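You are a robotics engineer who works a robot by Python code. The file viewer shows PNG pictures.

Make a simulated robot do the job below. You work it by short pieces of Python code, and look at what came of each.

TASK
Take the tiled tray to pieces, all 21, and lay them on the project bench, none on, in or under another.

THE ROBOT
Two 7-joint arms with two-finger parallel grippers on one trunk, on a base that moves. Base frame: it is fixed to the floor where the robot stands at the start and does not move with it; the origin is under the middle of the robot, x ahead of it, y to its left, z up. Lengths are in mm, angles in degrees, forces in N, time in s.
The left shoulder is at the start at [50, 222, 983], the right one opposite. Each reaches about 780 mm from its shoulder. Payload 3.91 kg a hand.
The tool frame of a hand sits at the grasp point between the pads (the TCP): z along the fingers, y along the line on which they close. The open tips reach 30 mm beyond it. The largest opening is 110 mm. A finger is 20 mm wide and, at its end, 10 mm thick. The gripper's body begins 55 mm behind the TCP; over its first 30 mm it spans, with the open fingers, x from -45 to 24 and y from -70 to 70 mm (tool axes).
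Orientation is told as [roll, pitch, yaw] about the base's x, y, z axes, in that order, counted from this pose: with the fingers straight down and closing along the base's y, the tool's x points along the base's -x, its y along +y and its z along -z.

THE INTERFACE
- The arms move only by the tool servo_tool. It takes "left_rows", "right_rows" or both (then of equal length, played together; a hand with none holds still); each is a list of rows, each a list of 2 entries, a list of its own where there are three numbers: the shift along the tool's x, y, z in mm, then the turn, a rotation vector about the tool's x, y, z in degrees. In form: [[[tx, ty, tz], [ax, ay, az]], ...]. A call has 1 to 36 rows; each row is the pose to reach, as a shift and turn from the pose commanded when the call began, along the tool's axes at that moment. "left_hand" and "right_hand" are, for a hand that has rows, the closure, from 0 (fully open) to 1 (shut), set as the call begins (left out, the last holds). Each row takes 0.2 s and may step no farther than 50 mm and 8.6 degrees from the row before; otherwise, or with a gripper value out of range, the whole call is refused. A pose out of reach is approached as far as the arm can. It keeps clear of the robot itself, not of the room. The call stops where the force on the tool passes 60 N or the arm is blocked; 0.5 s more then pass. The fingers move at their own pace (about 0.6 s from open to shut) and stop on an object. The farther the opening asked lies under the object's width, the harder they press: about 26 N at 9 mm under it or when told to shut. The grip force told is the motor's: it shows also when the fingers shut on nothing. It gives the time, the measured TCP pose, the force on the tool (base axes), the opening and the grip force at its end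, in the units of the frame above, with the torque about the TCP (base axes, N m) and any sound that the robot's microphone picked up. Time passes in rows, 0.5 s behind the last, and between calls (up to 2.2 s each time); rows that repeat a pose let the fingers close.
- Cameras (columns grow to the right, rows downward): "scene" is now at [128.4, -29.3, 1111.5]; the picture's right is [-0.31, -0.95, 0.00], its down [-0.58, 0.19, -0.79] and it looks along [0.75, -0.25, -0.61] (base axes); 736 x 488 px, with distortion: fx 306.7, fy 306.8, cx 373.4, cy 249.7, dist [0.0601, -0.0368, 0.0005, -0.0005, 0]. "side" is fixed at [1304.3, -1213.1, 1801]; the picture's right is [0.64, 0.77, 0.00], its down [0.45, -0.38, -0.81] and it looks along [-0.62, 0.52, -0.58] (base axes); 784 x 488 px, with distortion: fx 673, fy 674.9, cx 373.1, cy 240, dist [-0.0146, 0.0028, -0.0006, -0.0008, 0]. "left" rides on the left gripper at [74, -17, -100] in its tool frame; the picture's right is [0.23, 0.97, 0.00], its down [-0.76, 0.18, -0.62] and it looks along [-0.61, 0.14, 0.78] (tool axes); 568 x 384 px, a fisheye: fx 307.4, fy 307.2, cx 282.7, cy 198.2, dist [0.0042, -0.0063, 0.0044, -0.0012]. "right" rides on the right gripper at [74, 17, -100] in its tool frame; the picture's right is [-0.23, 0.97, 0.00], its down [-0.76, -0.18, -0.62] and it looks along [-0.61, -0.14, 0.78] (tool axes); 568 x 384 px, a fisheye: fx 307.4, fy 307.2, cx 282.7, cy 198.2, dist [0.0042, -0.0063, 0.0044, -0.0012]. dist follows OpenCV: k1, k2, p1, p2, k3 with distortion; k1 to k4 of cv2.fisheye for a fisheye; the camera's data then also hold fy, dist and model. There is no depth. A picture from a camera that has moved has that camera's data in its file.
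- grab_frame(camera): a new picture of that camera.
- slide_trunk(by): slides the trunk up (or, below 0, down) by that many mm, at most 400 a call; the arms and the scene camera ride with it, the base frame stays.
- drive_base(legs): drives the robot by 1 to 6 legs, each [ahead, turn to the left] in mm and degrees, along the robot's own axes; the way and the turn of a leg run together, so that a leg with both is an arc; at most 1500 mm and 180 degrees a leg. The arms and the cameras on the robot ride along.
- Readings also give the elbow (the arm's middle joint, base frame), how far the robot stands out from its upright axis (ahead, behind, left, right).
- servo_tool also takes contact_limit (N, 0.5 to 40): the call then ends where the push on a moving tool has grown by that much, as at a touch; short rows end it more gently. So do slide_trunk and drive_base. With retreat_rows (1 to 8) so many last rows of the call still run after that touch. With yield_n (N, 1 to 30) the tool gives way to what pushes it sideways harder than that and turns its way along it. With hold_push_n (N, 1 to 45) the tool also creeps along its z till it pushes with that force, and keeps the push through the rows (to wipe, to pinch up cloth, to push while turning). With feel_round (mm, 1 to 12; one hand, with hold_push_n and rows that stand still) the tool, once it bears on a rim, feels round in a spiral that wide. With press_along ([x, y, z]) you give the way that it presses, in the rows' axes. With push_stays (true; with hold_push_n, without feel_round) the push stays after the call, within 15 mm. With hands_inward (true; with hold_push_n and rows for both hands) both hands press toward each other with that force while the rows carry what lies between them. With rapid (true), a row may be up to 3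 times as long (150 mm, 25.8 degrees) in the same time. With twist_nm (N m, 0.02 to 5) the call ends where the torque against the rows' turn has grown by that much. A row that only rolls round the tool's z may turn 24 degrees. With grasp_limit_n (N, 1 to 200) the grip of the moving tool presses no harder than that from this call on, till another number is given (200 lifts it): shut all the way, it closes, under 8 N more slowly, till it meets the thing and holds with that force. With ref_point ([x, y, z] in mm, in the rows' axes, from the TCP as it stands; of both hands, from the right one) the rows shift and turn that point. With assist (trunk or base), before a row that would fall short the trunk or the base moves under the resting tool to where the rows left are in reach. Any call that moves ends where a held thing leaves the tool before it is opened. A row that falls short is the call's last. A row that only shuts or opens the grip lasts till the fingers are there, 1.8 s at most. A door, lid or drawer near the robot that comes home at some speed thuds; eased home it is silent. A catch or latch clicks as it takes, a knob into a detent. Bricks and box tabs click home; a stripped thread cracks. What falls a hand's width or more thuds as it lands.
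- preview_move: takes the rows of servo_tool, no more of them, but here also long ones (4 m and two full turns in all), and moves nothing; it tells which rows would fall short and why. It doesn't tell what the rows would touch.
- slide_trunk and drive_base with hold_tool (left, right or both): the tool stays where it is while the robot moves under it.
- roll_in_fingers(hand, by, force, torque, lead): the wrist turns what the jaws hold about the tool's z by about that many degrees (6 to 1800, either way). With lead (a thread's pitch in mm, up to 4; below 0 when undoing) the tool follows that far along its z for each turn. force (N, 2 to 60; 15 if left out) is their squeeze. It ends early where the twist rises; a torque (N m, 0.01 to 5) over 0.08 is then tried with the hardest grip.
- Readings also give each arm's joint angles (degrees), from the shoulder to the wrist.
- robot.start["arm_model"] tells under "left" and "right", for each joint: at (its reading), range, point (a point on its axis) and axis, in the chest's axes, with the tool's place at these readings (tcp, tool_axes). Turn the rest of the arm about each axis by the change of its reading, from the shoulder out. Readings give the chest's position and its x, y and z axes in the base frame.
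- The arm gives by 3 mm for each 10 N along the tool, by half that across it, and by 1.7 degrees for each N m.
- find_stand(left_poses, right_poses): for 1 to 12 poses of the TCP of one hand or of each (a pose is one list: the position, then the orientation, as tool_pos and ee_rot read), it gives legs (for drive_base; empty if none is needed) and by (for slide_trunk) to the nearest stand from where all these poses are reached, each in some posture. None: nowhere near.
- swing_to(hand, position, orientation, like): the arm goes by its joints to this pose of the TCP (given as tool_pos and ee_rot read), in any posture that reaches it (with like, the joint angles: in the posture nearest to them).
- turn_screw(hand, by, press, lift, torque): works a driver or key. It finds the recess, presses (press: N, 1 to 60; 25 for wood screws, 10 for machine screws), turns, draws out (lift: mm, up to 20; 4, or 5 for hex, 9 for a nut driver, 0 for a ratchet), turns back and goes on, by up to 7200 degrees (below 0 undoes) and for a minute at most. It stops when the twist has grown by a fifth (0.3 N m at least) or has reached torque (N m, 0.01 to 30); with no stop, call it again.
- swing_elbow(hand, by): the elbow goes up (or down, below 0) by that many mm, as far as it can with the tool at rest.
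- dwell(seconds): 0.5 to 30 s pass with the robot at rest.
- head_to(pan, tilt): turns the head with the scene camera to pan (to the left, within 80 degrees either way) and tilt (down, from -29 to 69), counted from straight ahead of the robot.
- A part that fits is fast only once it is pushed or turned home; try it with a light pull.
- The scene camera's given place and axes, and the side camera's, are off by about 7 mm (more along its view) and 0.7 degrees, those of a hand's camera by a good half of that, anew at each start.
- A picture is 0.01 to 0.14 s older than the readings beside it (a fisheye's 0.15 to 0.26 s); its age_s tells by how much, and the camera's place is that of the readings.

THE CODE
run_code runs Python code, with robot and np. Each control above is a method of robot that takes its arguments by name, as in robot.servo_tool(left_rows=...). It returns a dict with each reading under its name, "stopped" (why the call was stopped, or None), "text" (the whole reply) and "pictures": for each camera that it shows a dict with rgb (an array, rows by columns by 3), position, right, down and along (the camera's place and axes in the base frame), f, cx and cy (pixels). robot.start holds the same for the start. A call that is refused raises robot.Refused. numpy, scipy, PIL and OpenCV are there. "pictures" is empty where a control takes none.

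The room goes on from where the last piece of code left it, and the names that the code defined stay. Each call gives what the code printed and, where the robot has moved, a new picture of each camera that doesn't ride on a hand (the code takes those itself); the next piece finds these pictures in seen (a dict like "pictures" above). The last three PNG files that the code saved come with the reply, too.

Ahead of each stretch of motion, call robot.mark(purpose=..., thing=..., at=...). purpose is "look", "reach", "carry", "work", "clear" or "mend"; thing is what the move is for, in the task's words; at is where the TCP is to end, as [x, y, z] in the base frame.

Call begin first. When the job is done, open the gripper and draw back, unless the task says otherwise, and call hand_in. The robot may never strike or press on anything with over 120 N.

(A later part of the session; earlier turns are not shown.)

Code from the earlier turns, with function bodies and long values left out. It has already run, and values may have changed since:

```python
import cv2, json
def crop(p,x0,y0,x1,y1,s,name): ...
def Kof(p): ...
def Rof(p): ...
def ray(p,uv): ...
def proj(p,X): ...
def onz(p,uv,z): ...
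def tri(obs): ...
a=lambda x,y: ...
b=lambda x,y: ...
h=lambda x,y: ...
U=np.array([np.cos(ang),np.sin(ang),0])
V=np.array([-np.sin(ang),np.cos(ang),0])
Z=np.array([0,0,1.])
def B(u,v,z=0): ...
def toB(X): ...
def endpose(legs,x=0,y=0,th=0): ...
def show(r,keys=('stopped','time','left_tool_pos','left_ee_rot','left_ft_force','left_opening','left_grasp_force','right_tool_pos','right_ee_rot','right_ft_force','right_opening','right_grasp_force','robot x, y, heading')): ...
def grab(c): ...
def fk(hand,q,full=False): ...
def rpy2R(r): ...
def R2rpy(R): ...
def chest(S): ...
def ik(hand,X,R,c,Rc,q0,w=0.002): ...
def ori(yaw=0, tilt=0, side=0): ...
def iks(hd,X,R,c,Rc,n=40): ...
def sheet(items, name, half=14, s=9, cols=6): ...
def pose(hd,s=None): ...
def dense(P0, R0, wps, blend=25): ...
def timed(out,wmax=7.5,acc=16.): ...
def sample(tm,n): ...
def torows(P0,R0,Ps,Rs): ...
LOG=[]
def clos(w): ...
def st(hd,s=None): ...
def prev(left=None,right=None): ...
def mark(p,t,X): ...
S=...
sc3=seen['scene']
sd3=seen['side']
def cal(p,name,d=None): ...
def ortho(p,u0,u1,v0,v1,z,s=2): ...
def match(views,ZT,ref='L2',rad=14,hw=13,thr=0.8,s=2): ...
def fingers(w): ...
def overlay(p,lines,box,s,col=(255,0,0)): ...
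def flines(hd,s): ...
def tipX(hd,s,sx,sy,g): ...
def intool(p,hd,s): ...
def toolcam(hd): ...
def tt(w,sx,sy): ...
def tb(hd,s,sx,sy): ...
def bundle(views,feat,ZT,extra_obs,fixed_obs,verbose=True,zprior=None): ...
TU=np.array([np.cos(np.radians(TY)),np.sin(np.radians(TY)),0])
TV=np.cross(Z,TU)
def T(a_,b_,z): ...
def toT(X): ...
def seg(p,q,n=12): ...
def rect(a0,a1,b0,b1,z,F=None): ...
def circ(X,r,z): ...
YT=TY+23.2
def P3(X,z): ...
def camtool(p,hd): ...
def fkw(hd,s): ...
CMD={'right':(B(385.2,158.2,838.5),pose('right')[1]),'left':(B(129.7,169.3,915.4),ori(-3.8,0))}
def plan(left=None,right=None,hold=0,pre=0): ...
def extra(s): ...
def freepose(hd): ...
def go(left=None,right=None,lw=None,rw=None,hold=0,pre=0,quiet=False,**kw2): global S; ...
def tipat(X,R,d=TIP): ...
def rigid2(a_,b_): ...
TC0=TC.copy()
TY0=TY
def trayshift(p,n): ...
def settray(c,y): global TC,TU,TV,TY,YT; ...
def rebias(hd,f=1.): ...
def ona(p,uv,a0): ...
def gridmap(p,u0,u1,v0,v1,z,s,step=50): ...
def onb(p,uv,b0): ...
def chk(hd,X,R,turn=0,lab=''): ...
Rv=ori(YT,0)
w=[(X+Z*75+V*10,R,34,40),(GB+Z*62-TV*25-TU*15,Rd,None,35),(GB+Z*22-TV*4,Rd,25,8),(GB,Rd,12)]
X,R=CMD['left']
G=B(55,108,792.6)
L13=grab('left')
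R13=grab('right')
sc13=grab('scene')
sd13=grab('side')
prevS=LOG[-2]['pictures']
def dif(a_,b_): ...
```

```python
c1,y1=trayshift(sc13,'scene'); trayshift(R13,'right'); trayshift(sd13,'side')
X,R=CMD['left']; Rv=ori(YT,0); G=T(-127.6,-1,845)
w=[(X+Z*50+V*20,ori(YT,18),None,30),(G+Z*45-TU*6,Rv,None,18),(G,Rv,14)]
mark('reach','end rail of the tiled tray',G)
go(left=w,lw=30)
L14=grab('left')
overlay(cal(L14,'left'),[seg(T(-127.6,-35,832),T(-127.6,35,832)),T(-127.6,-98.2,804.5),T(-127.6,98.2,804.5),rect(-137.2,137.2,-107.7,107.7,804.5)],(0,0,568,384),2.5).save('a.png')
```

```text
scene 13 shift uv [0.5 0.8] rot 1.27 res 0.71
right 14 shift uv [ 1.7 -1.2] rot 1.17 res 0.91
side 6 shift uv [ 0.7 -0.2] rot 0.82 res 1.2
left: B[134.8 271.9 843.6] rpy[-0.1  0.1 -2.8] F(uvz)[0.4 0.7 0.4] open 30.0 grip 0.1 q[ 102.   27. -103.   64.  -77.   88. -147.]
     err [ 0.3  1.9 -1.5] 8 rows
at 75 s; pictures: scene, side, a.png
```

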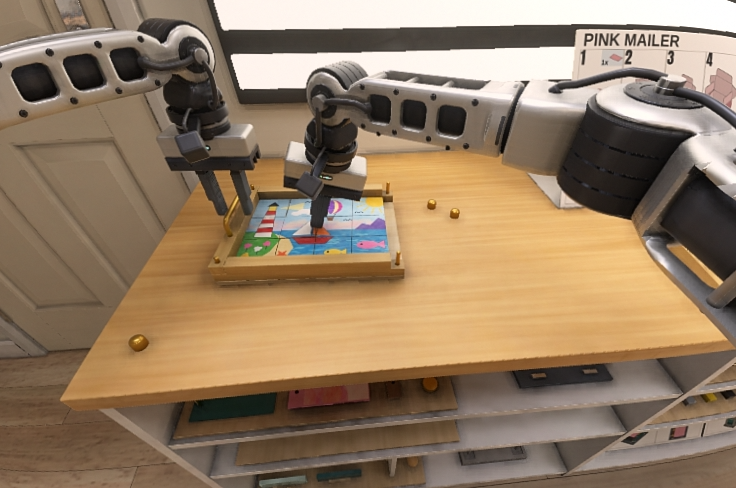

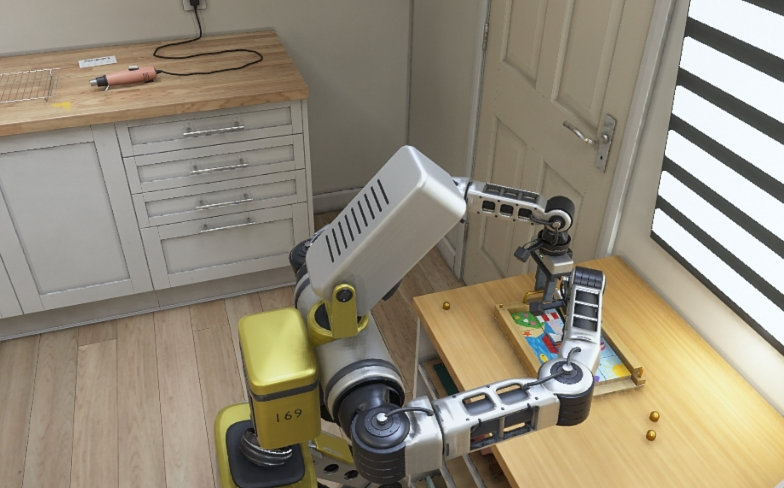

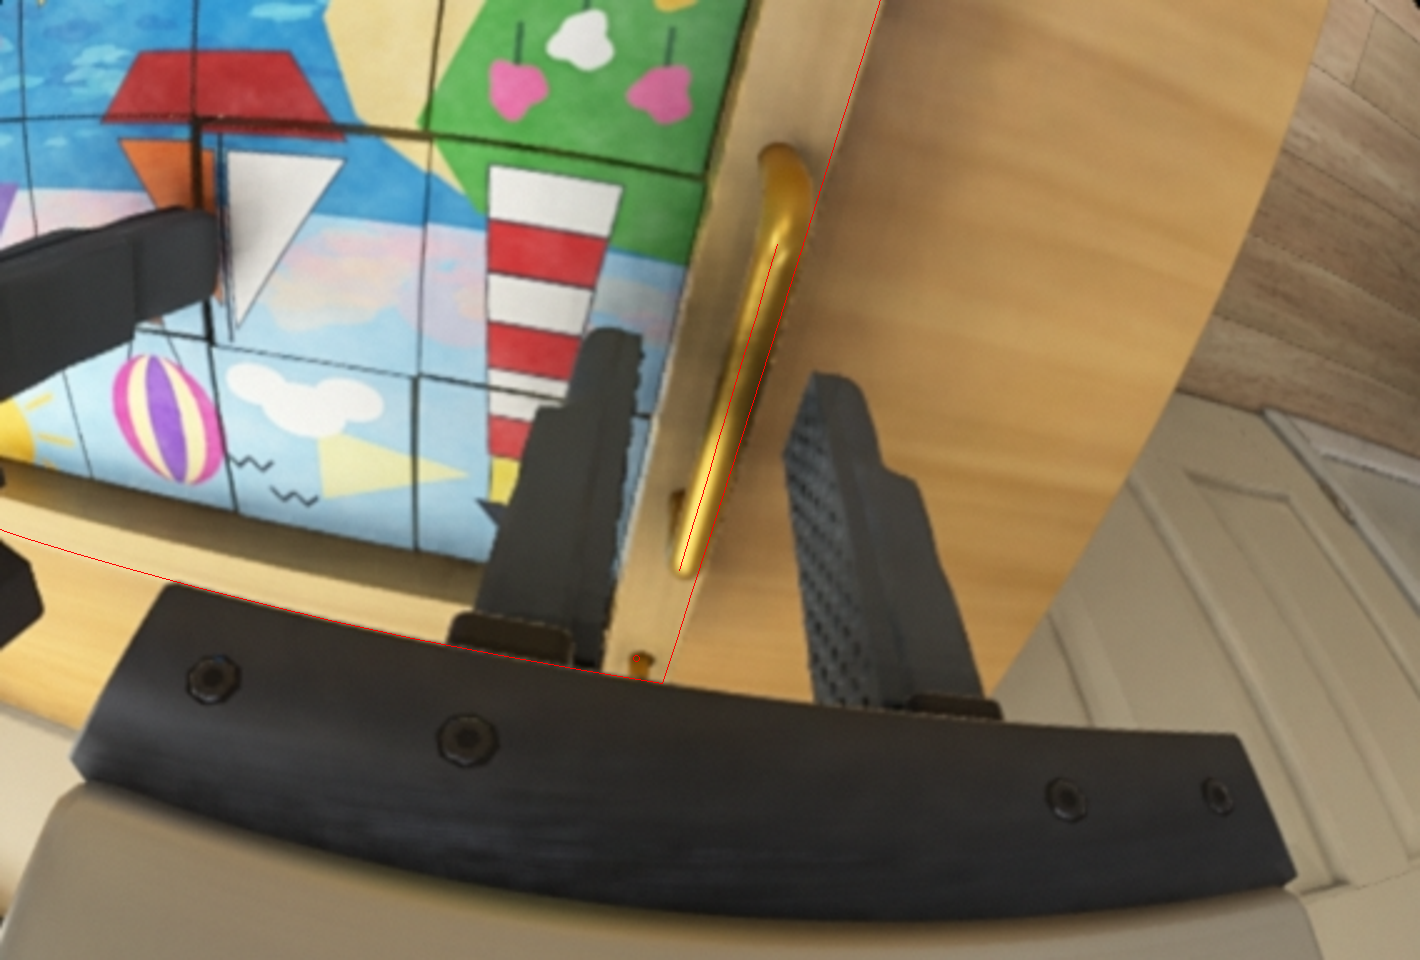

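```python
X,R=CMD['left']; G=X-TU*0.8-TV*2.5; R=ori(YT+0.4)
mark('work','end rail of the tiled tray',G+Z*45)
go(left=[(G,R,10)],lw=0,hold=1)
ZG=pose('left')[0][2]
assert 5<S['left_opening']<9
go(left=[(G+Z*45,R,5)],contact_limit=14)
print(S['left_wrist_torque'])
crop(grab('scene'),150,100,350,300,5,'b.png'); crop(grab('left'),0,0,568,384,2,'a.png')
```

```text
left: B[134.1 270.5 843.6] rpy[-0.1  0.  -2.7] F(uvz)[ 0.5 -0.3 -0.5] open 7.3 grip 26.1 q[ 102.   28. -103.   65.  -77.   88. -146.]
     err [ 0.4  3.1 -1.2] 2 rows
left: B[134.8 268.  891.4] rpy[ 0.1  0.  -2.3] F(uvz)[-1.4  0.4 -1.4] open 7.2 grip 25.7 q[ 106.   27. -101.   63.  -75.   93. -147.]
     err [1.5 0.5 1.8] 9 rows
[0.02, 0.03, 0.05]
at 78 s; pictures: scene, side, b.png, a.png
```

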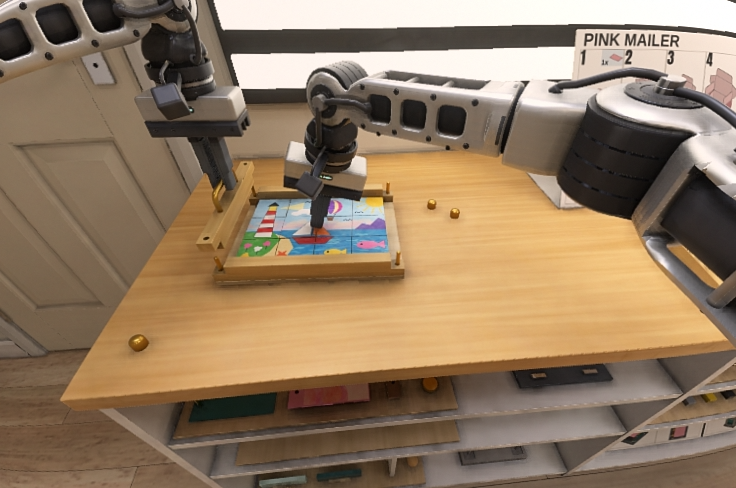

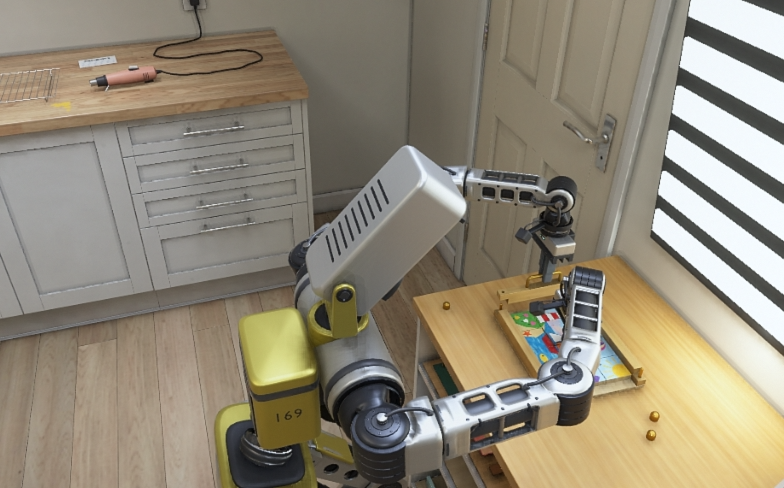

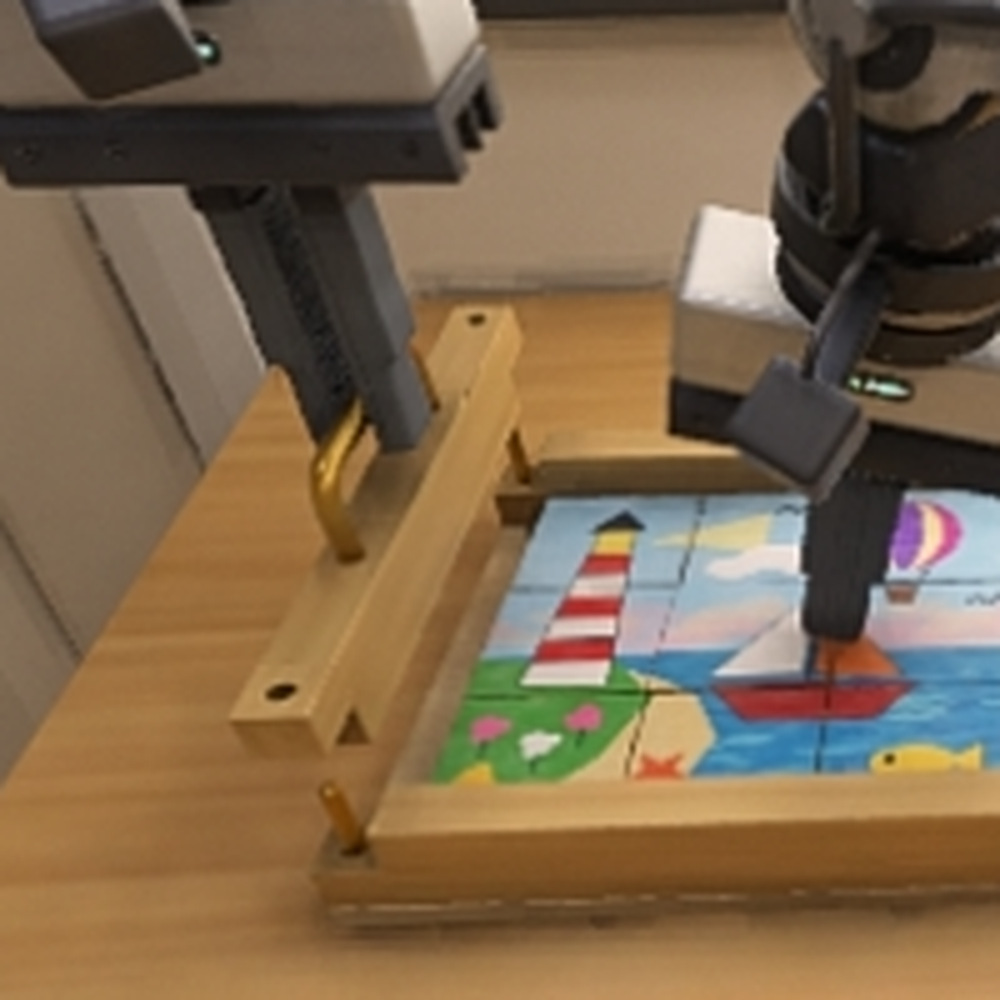

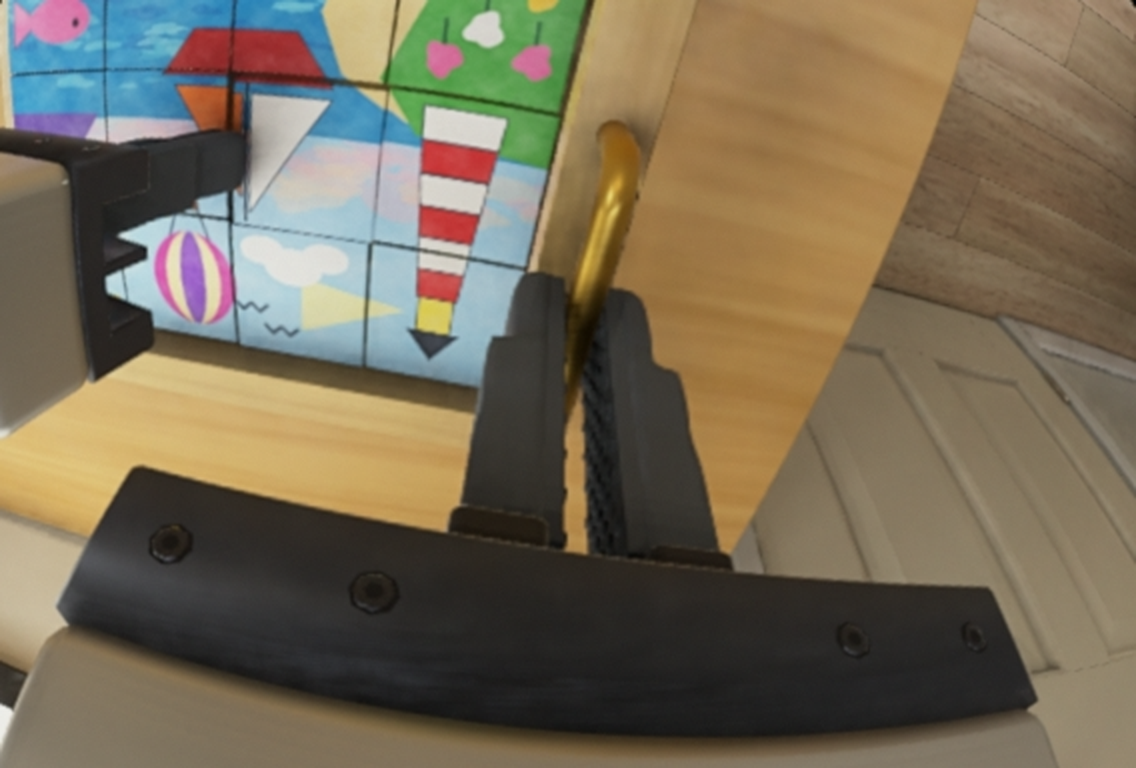

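```python
X,R=CMD['left']; G=B(66,264,832.8)
mark('carry','end rail of the tiled tray',G)
go(left=[(B(70,265,888),R,None,30),(G+Z*18,R,25,8),(G,R,8)],hold=1)
print(S['left_wrist_torque'])
assert abs(pose('left')[0][2]-832.8)<2.5 and S['left_opening']>5
X,R=CMD['left']
w=[(X+Z*55,R,30,25),(B(-50,130,930),ori(15,0))]
prev(left=w)
mark('clear','end rail of the tiled tray',w[-1][0])
go(left=w,lw=60,pre=2)
L15=grab('left'); crop(L15,0,0,568,384,2.5,'a.png')
```

```text
left: B[ 66.9 264.5 834.2] rpy[ 0.1  0.2 -2.3] F(uvz)[0.2 0.1 0.5] open 7.2 grip 25.8 q[ 102.   36. -105.   67.  -78.   87. -152.]
     err [0.9 0.5 1.2] 7 rows
[-0.08, -0.01, 0.04]
8 rows: every row is in reach
left: B[-46.7 129.7 929.9] rpy[ 0.1 -0.1 14.8] F(uvz)[ 0.1 -0.2 -0.3] open 60.4 grip 0.1 q[ 121.   67. -104.   96.  -77.  104. -136.]
     err [ 3.3 -0.3 -0. ] 10 rows
at 83 s; pictures: scene, side, a.png
```

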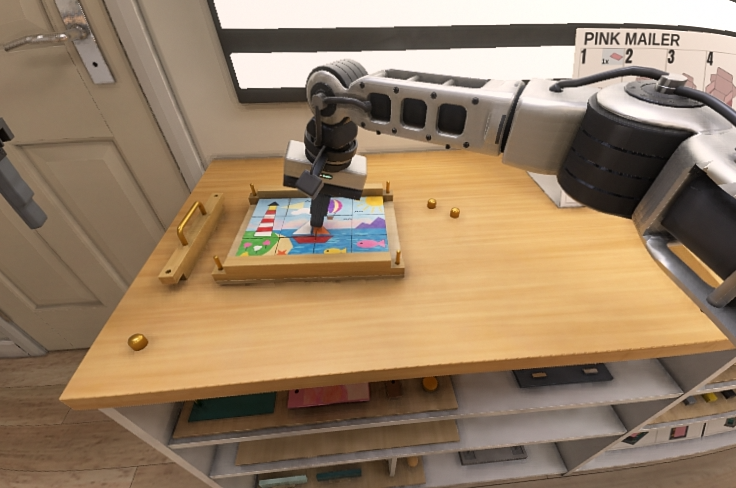

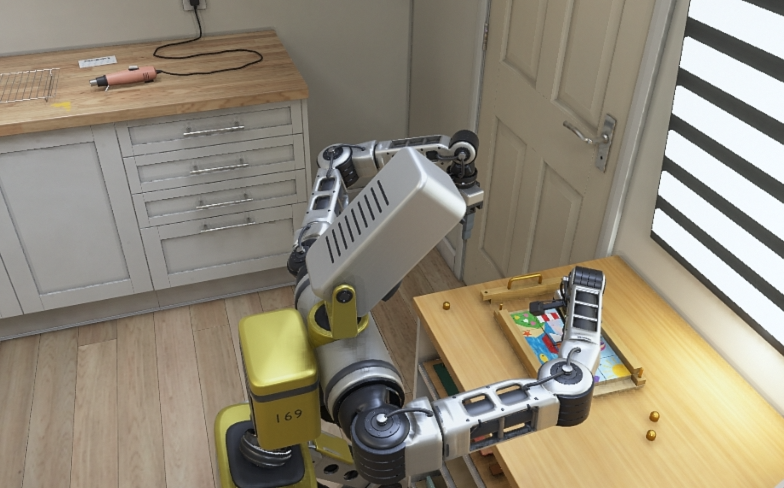

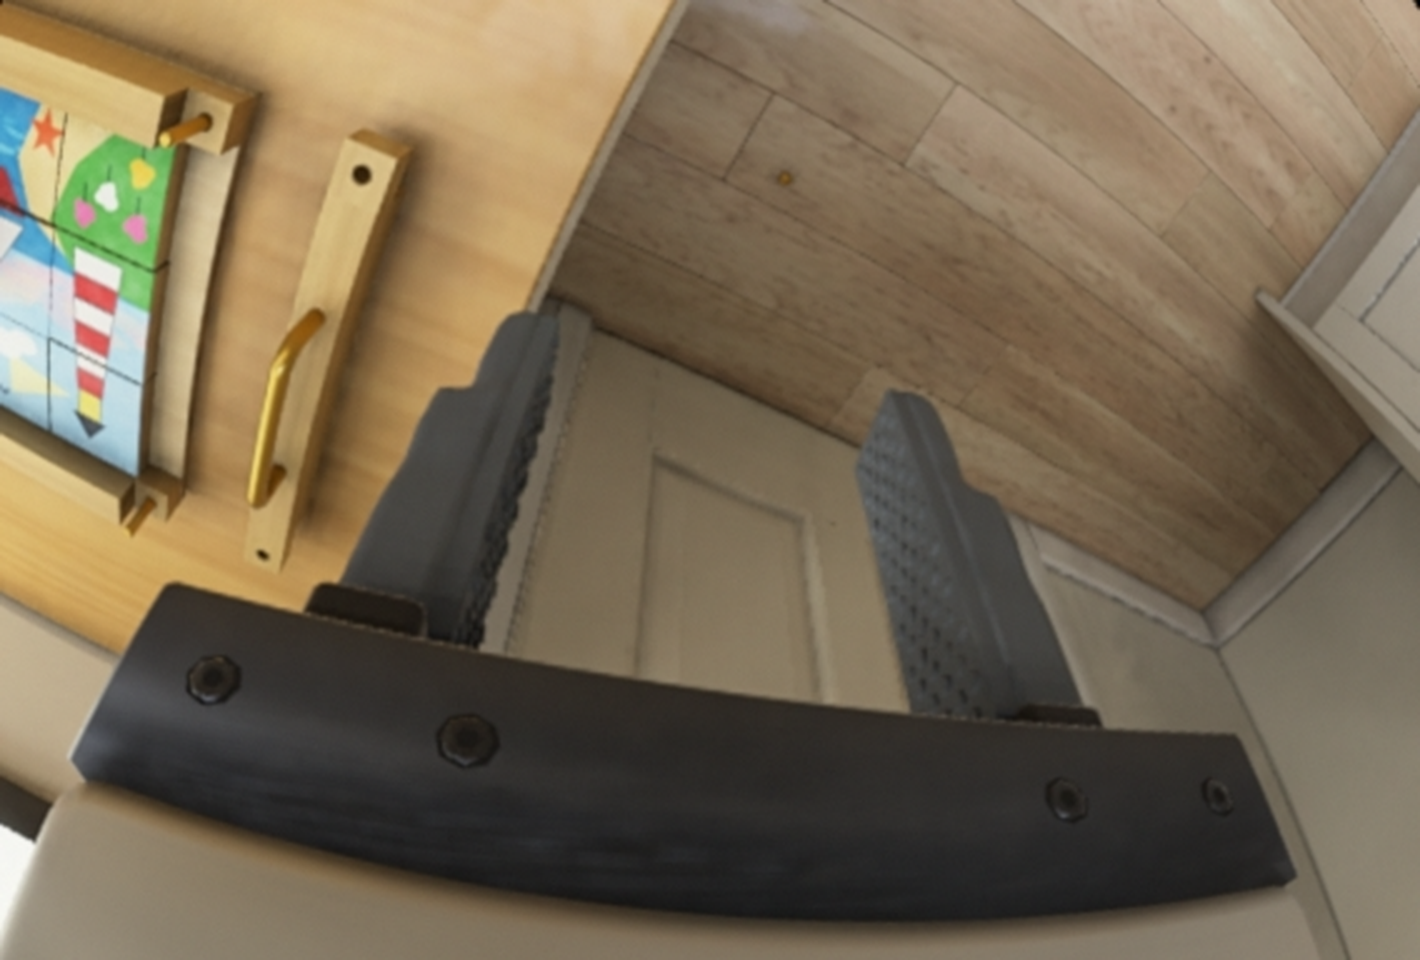

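```python
CAPF=onz(cal(L15,'left'),(786/2.5-.5,178/2.5-.5),8); print('cap on floor',toB(CAPF))
sc15=seen['scene']
c1,y1=trayshift(sc15,'scene')
ims=[]
def posts(): return [seg(T(a_*127.6,b_*98.2,790),T(a_*127.6,b_*98.2,814),3) for a_ in(-1,1) for b_ in (-1,1)]
lines=posts()+[rect(-117.8,117.8,s*88.6,s*107.8,804.5) for s in (-1,1)]
overlay(cal(sc15,'scene'),lines,(195,165,415,295),6).save('a.png')
overlay(cal(L15,'left'),lines,(0,0,200,240),5).save('b.png')
```

```text
cap on floor [-231.3  250.1    8. ]
scene 11 shift uv [0.6 0.7] rot 1.19 res 0.48
at 83 s; pictures: a.png, b.png
```

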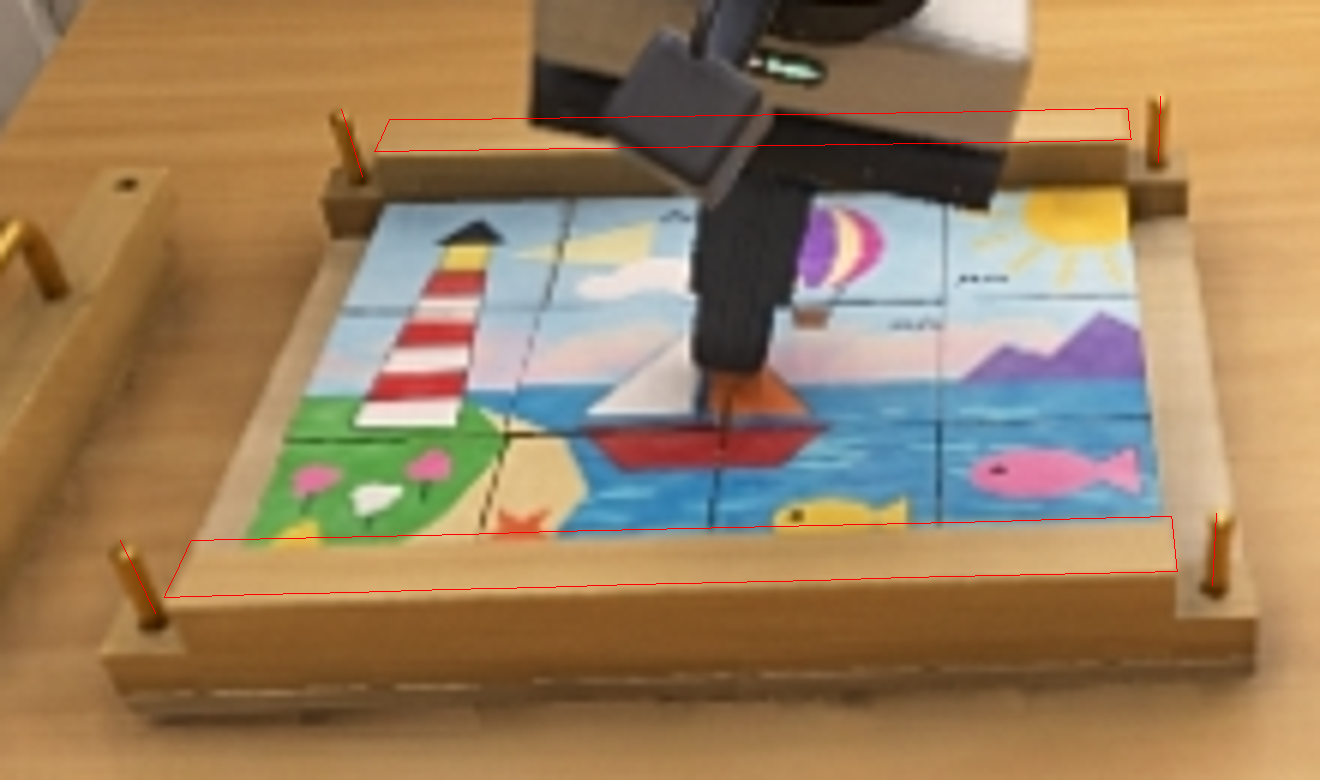

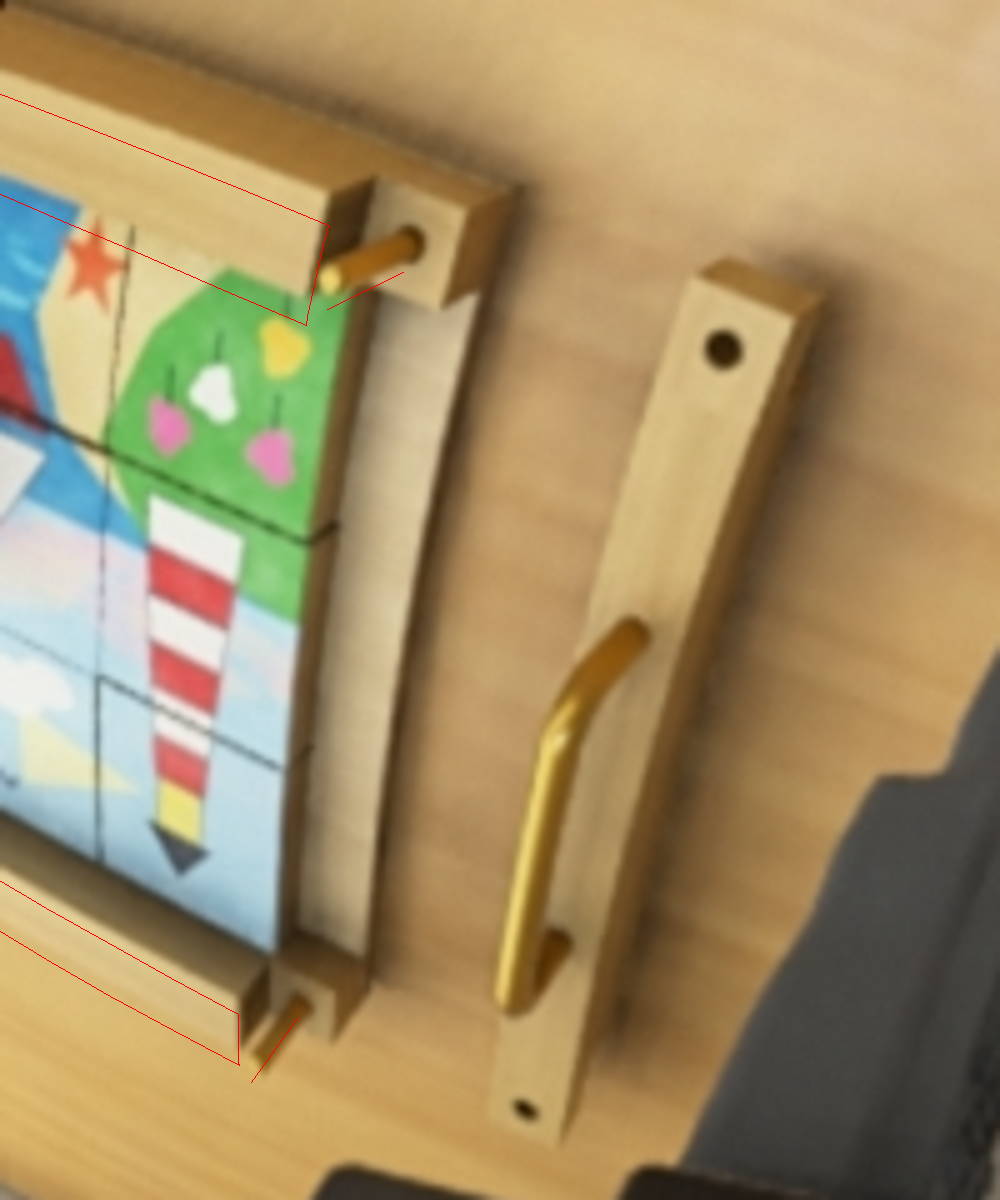

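```python
settray(TC0+U*0.8+V*0.2,TY0+1.12)
X,R=CMD['right']; R90=ori(YT-90,0); G=T(0,-98.2,816.5)
w=[(X+Z*50+TU*5,ori(YT-10,6,12),30,25),(G+Z*48+TV*10,ori(YT-82,0),None,15),(G+Z*22,R90,20,6),(G,R90,10)]
prev(right=w)
mark('reach','long rail of the tiled tray',G)
go(right=w,rw=38)
R16=grab('right')
lines=posts()+[rect(-117.8,117.8,s*88.6,s*107.8,804.5) for s in (-1,1)]
overlay(cal(R16,'right'),lines,(100,0,500,290),3).save('a.png')
```

```text
16 rows: every row is in reach
right: B[255.3 166.  821.4] rpy[ -0.1   0.4 -92.4] F(uvz)[ 0.4 -0.5 -0.7] open 38.2 grip 0.0 q[100.  -0. -98.  71. -78.  85. -17.]
     err [-2.4  1.2  5.1] 16 rows
at 86 s; pictures: scene, side, a.png
```

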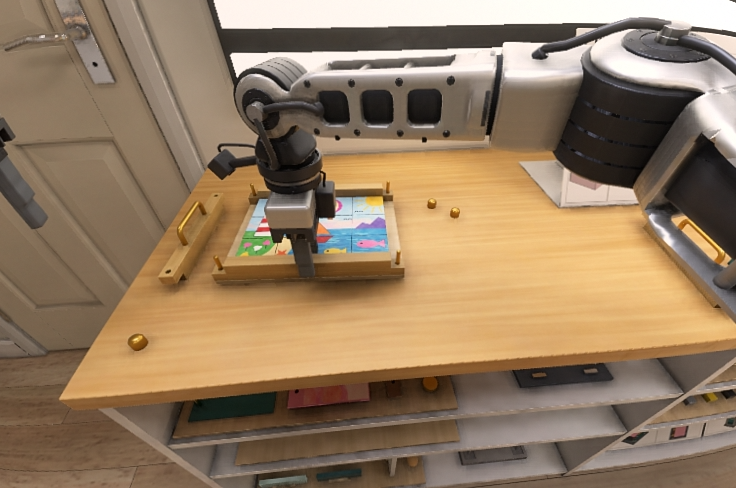

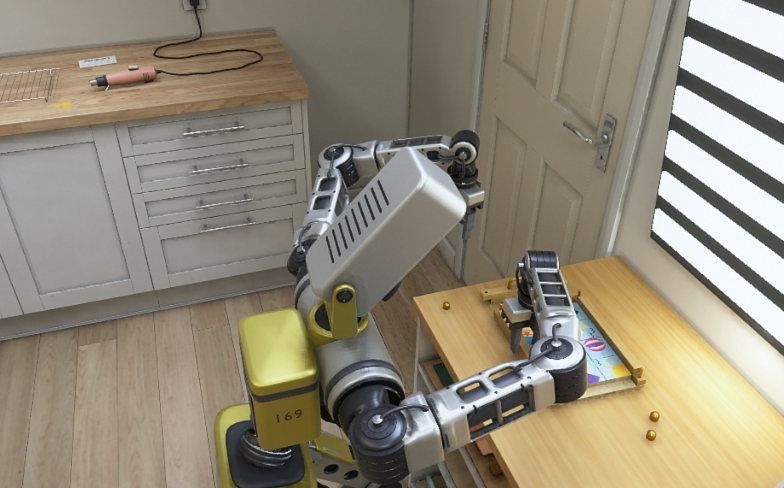

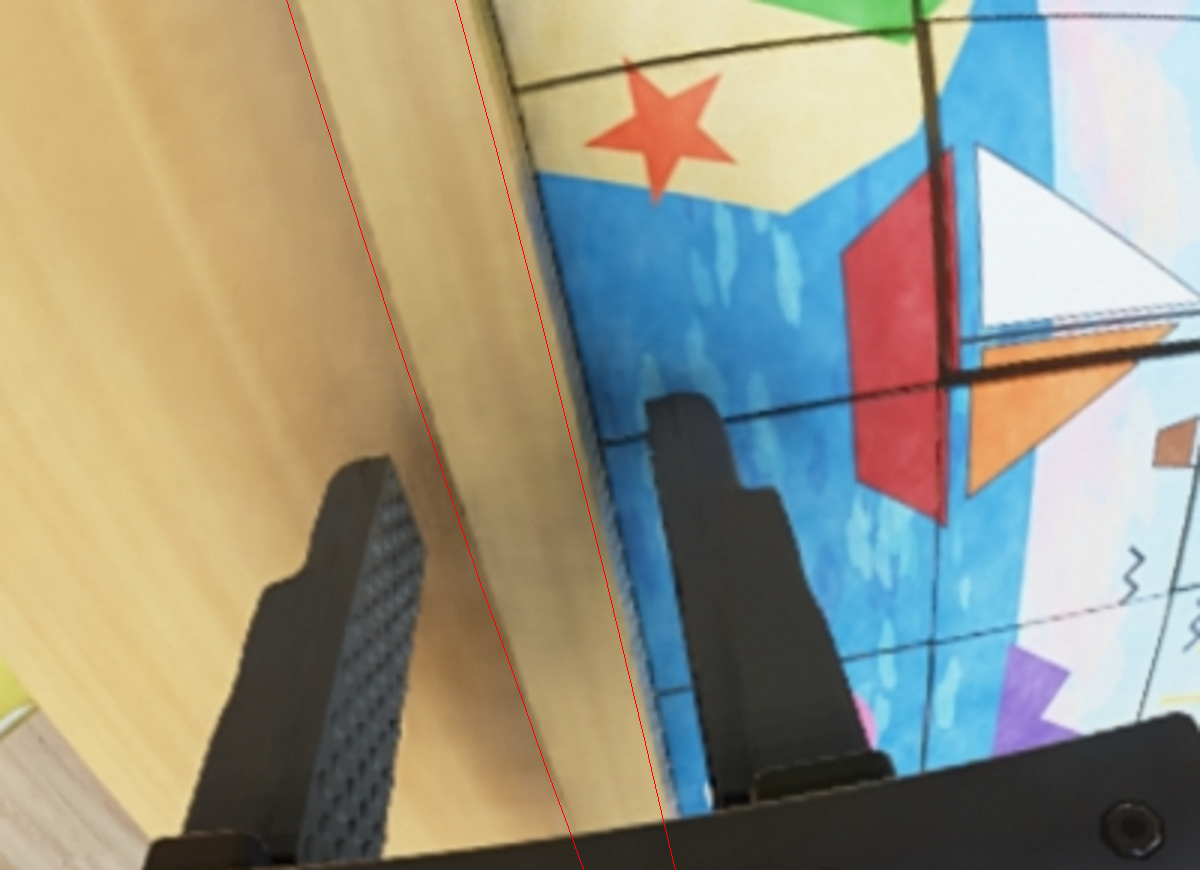

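```python
for s in LOG[-14:]:
    print(s['time'],toB(s['left_tool_pos']),toB(s['right_tool_pos']),np.array(s['chest position']),s['robot x, y, heading'],np.round(s['chest axes'][2],4).tolist())
print(toB(CMD['left'][0]),toB(CMD['right'][0]))
```

```text
60.4 [131.6 173.5 832.4] [268.6 262.4 814.8] [ 609.  -751.7  984. ] [608.2, -750.1, 66.7] [-0.0002, -0.0007, 1.0]
60.9 [129.2 171.4 832.6] [268.7 262.4 814.8] [ 608.8 -751.7  983.9] [608.2, -750.0, 66.7] [-0.0004, -0.0007, 1.0]
62.1 [131.  172.9 861.2] [268.6 262.4 814.8] [ 608.2 -752.1  986.1] [608.2, -750.0, 66.7] [-0.0002, -0.0007, 1.0]
63.8 [ 54.7  70.1 792.1] [268.6 262.4 814.8] [ 608.9 -750.4  984.6] [608.2, -750.0, 66.7] [-0.0001, -0.0007, 1.0]
67.5 [136.3 363.3 831.1] [268.7 262.5 814.8] [ 609.5 -750.1  983.9] [608.2, -750.0, 66.7] [-0.0002, -0.0007, 1.0]
67.9 [137.9 359.3 831.8] [268.6 262.4 814.8] [ 609.8 -749.9  983.9] [608.3, -750.0, 66.7] [0.0001, -0.0004, 1.0]
69.8 [138.6 357.2 858.9] [267.7 261.6 815.3] [ 609.5 -750.1  983.9] [608.2, -750.0, 66.7] [-0.0002, -0.0007, 1.0]
71.9 [ 57.2 160.2 832.3] [267.8 261.6 815.4] [ 609.3 -749.9  984.2] [608.2, -750.0, 66.7] [-0.0004, -0.0004, 1.0]
75.2 [134.8 271.9 843.6] [267.9 261.7 815.4] [ 608.4 -750.6  985.4] [608.2, -750.0, 66.7] [-0.0001, -0.0002, 1.0]
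75.7 [134.1 270.5 843.6] [267.9 261.7 815.4] [ 608.4 -750.6  985.3] [608.2, -750.0, 66.7] [-0.0001, -0.0002, 1.0]
78.1 [134.8 268.  891.4] [267.9 261.7 815.4] [ 608.4 -750.5  985.4] [608.2, -750.0, 66.7] [-0.0001, -0.0001, 1.0]
79.6 [ 66.9 264.5 834.2] [267.9 261.7 815.4] [ 608.4 -750.5  985. ] [608.2, -750.0, 66.7] [0.0, -0.0001, 1.0]
82.5 [-46.7 129.7 929.9] [267.9 261.7 815.4] [ 609.6 -749.8  983. ] [608.2, -750.0, 66.7] [-0.0001, -0.0003, 1.0]
86.2 [-46.5 130.3 929.5] [255.3 166.  821.4] [ 609.6 -749.7  983. ] [608.2, -750.0, 66.7] [0.0, 0.0, 1.0]
[-50. 130. 930.] [257.6 164.8 816.5]
at 86 s; pictures: none, as the robot has not moved
```

```python
X,R=CMD['right']; G=X-Z*5+TU*1.5-TV*0.5
go(right=[(G,R,10)])
mark('work','long rail of the tiled tray',G+Z*52)
go(right=[(G,R)],rw=0)
ZG=pose('right')[0][2]
assert 17<S['right_opening']<21
go(right=[(G+Z*54,R,5)],contact_limit=10)
print(S['right_wrist_torque'])
crop(grab('scene'),180,130,440,310,5,'b.png')
```

```text
right: B[259.  165.6 816.2] rpy[ -0.1   0.5 -92.4] F(uvz)[-0.2 -0.3  0.2] open 38.2 grip 0.1 q[ 99.   0. -98.  72. -78.  84. -17.]
     err [-0.   1.4  4.6] 1 rows
right: B[259.  165.6 816.1] rpy[ -0.1   0.5 -92.4] F(uvz)[-0.   1.3  0.1] open 19.2 grip 26.2 q[ 99.   0. -98.  72. -78.  84. -17.]
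     err [-0.1  1.1  4.6] 1 rows
right: B[260.  165.5 869.6] rpy[ -0.1   0.5 -92.4] F(uvz)[ 0.  -0.5 -1.2] open 19.2 grip 26.2 q[104.  -0. -95.  70. -75.  90. -18.]
     err [1.  1.3 4.5] 11 rows
[-0.02, 0.01, 0.02]
at 90 s; pictures: scene, side, b.png
```

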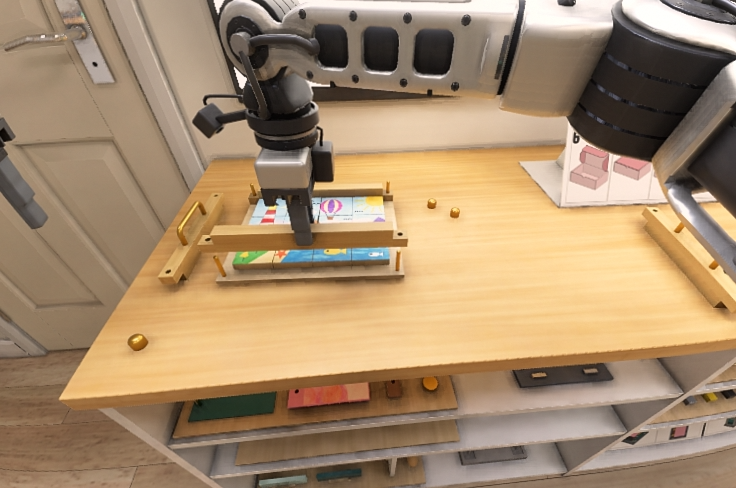

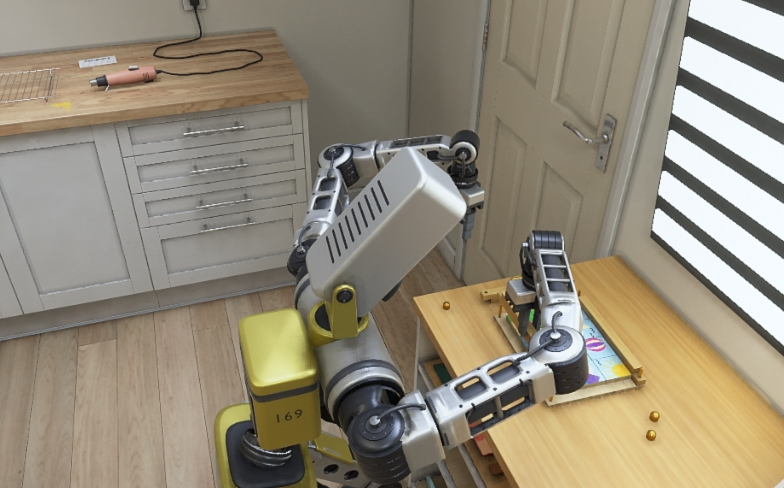

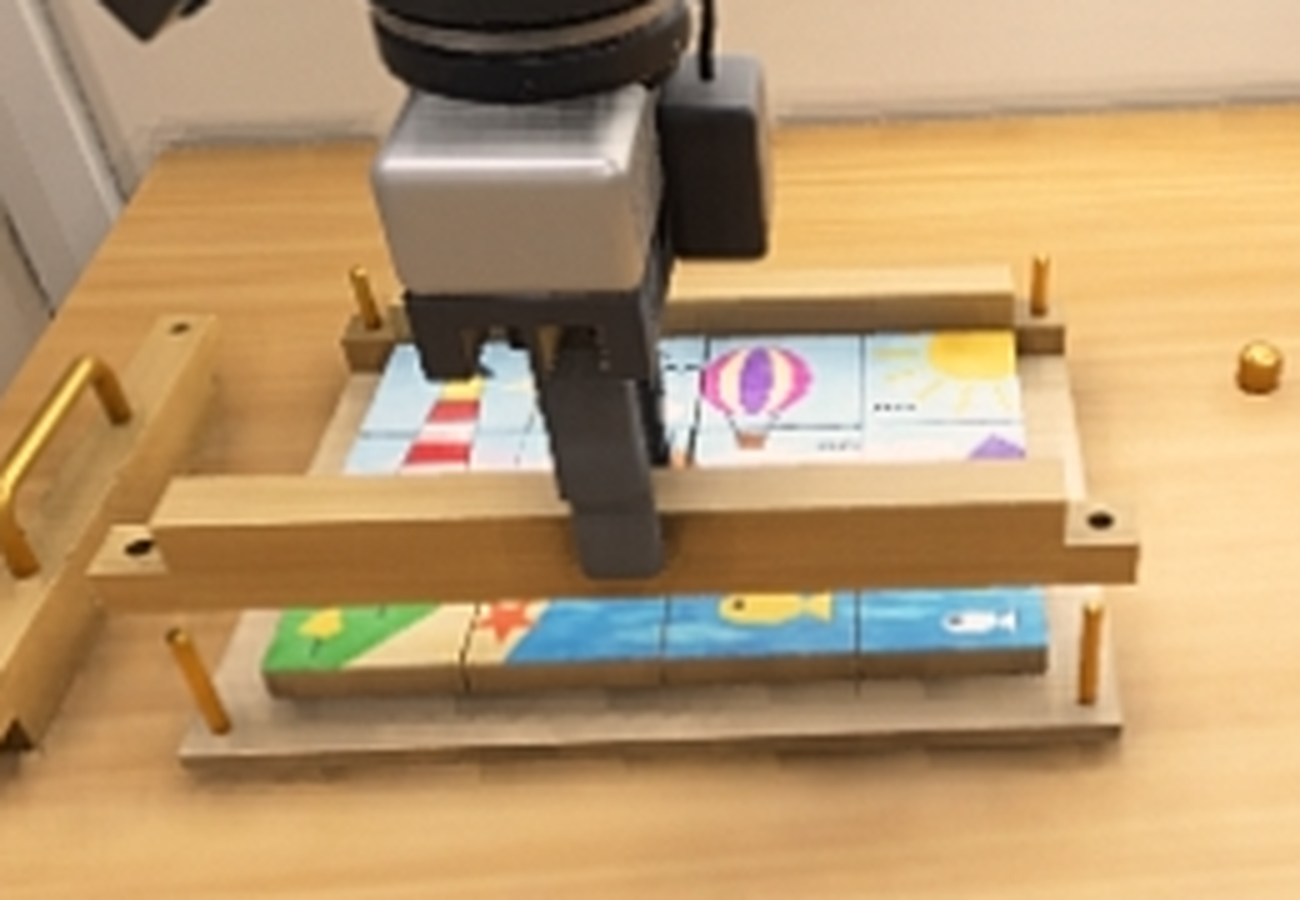

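```python
rebias('right')
X,R=CMD['right']; Rp=ori(-90); G=B(262,50,805)
mark('carry','long rail of the tiled tray',G)
go(right=[(B(262,62,866),Rp,36,35),(G+Z*18,Rp,25,8),(G,Rp,8)],hold=1)
print(S['right_wrist_torque'])
crop(grab('scene'),100,130,480,420,3.5,'b.png')
```

```text
right: B[262.1  45.9 805.6] rpy[ -0.2   0.6 -90. ] F(uvz)[-0.5 -0.2 -0.3] open 19.2 grip 26.6 q[102.   4. -99. 101. -80.  79.   4.]
     err [ 0.2 -4.1  0.7] 9 rows
[-0.08, -0.08, -0.03]
at 92 s; pictures: scene, side, b.png
```

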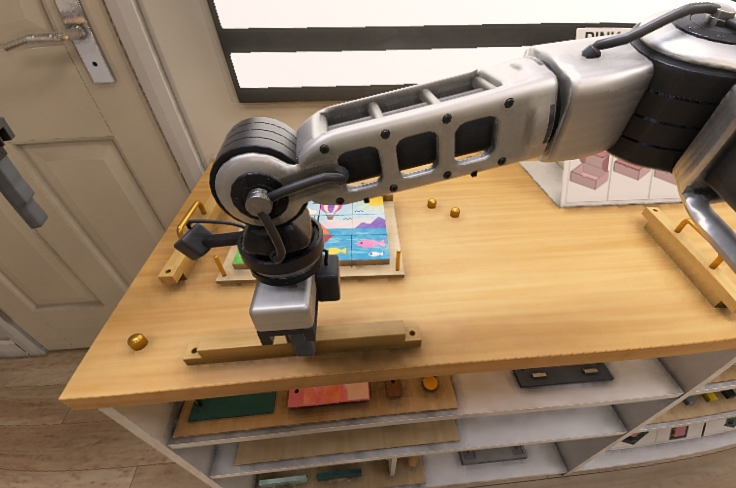

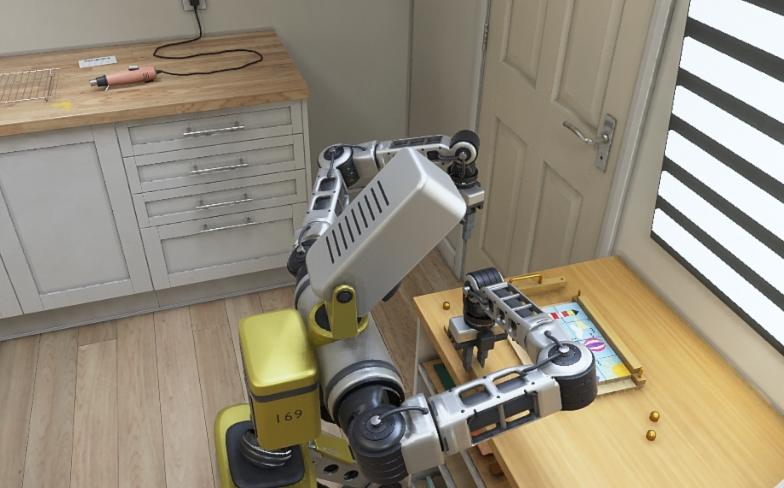

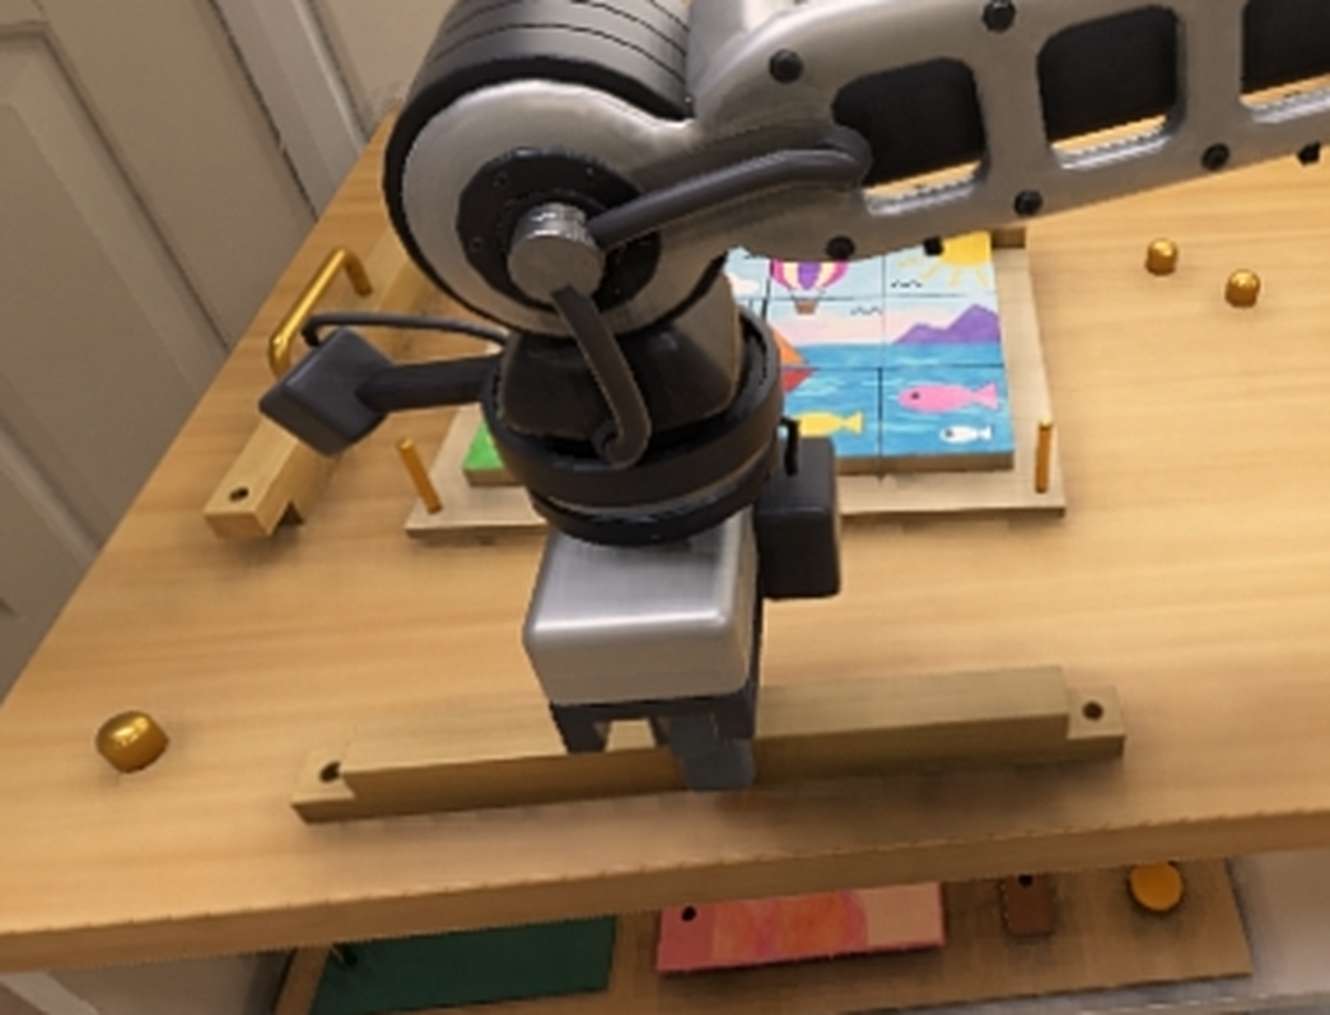

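```python
X,R=CMD['right']; Rf=ori(YT-90,-18)
w=[(X+Z*60,R,30,30),(B(290,235,885),Rf)]
prev(right=w)
mark('reach','long rail of the tiled tray',tipat(T(0,98.2,795),Rf))
go(right=w,rw=38,pre=2)
S=robot.drive_base(legs=[[0,19]],hold_tool='right'); LOG.append(S); extra(S)
st('right'); st('left'); print(S['robot x, y, heading'],toB(list(S['robot x, y, heading'][:2])+[0]),S['chest position'])
```

```text
8 rows: every row is in reach
right: B[290.4 238.6 885. ] rpy[  0.   18.1 -92.1] F(uvz)[-0.3  0.5  0.3] open 38.5 grip 0.1 q[ 99.   9. -89.  62. -73.  82. -34.]
     err [ 0.4  3.5 -0.1] 10 rows
right: B[291.7 237.9 885.1] rpy[  0.1  18.5 -92.4] F(uvz)[-0.3  0.4  0.3] open 38.5 grip 0.2 q[102.  40. -91.  88. -75.  79. -21.]
left: B[-164.3  -11.4  928.7] rpy[-0.1  0.1 34.1] F(uvz)[-0.1  0.7  0. ] open 60.4 grip 0.1 q[ 121.   67. -104.   96.  -76.  103. -136.]
[609.3, -750.4, 85.4] [ 320.8 -292.1    0. ] [609.0, -749.8, 984.4]
at 99 s; pictures: scene, side
```

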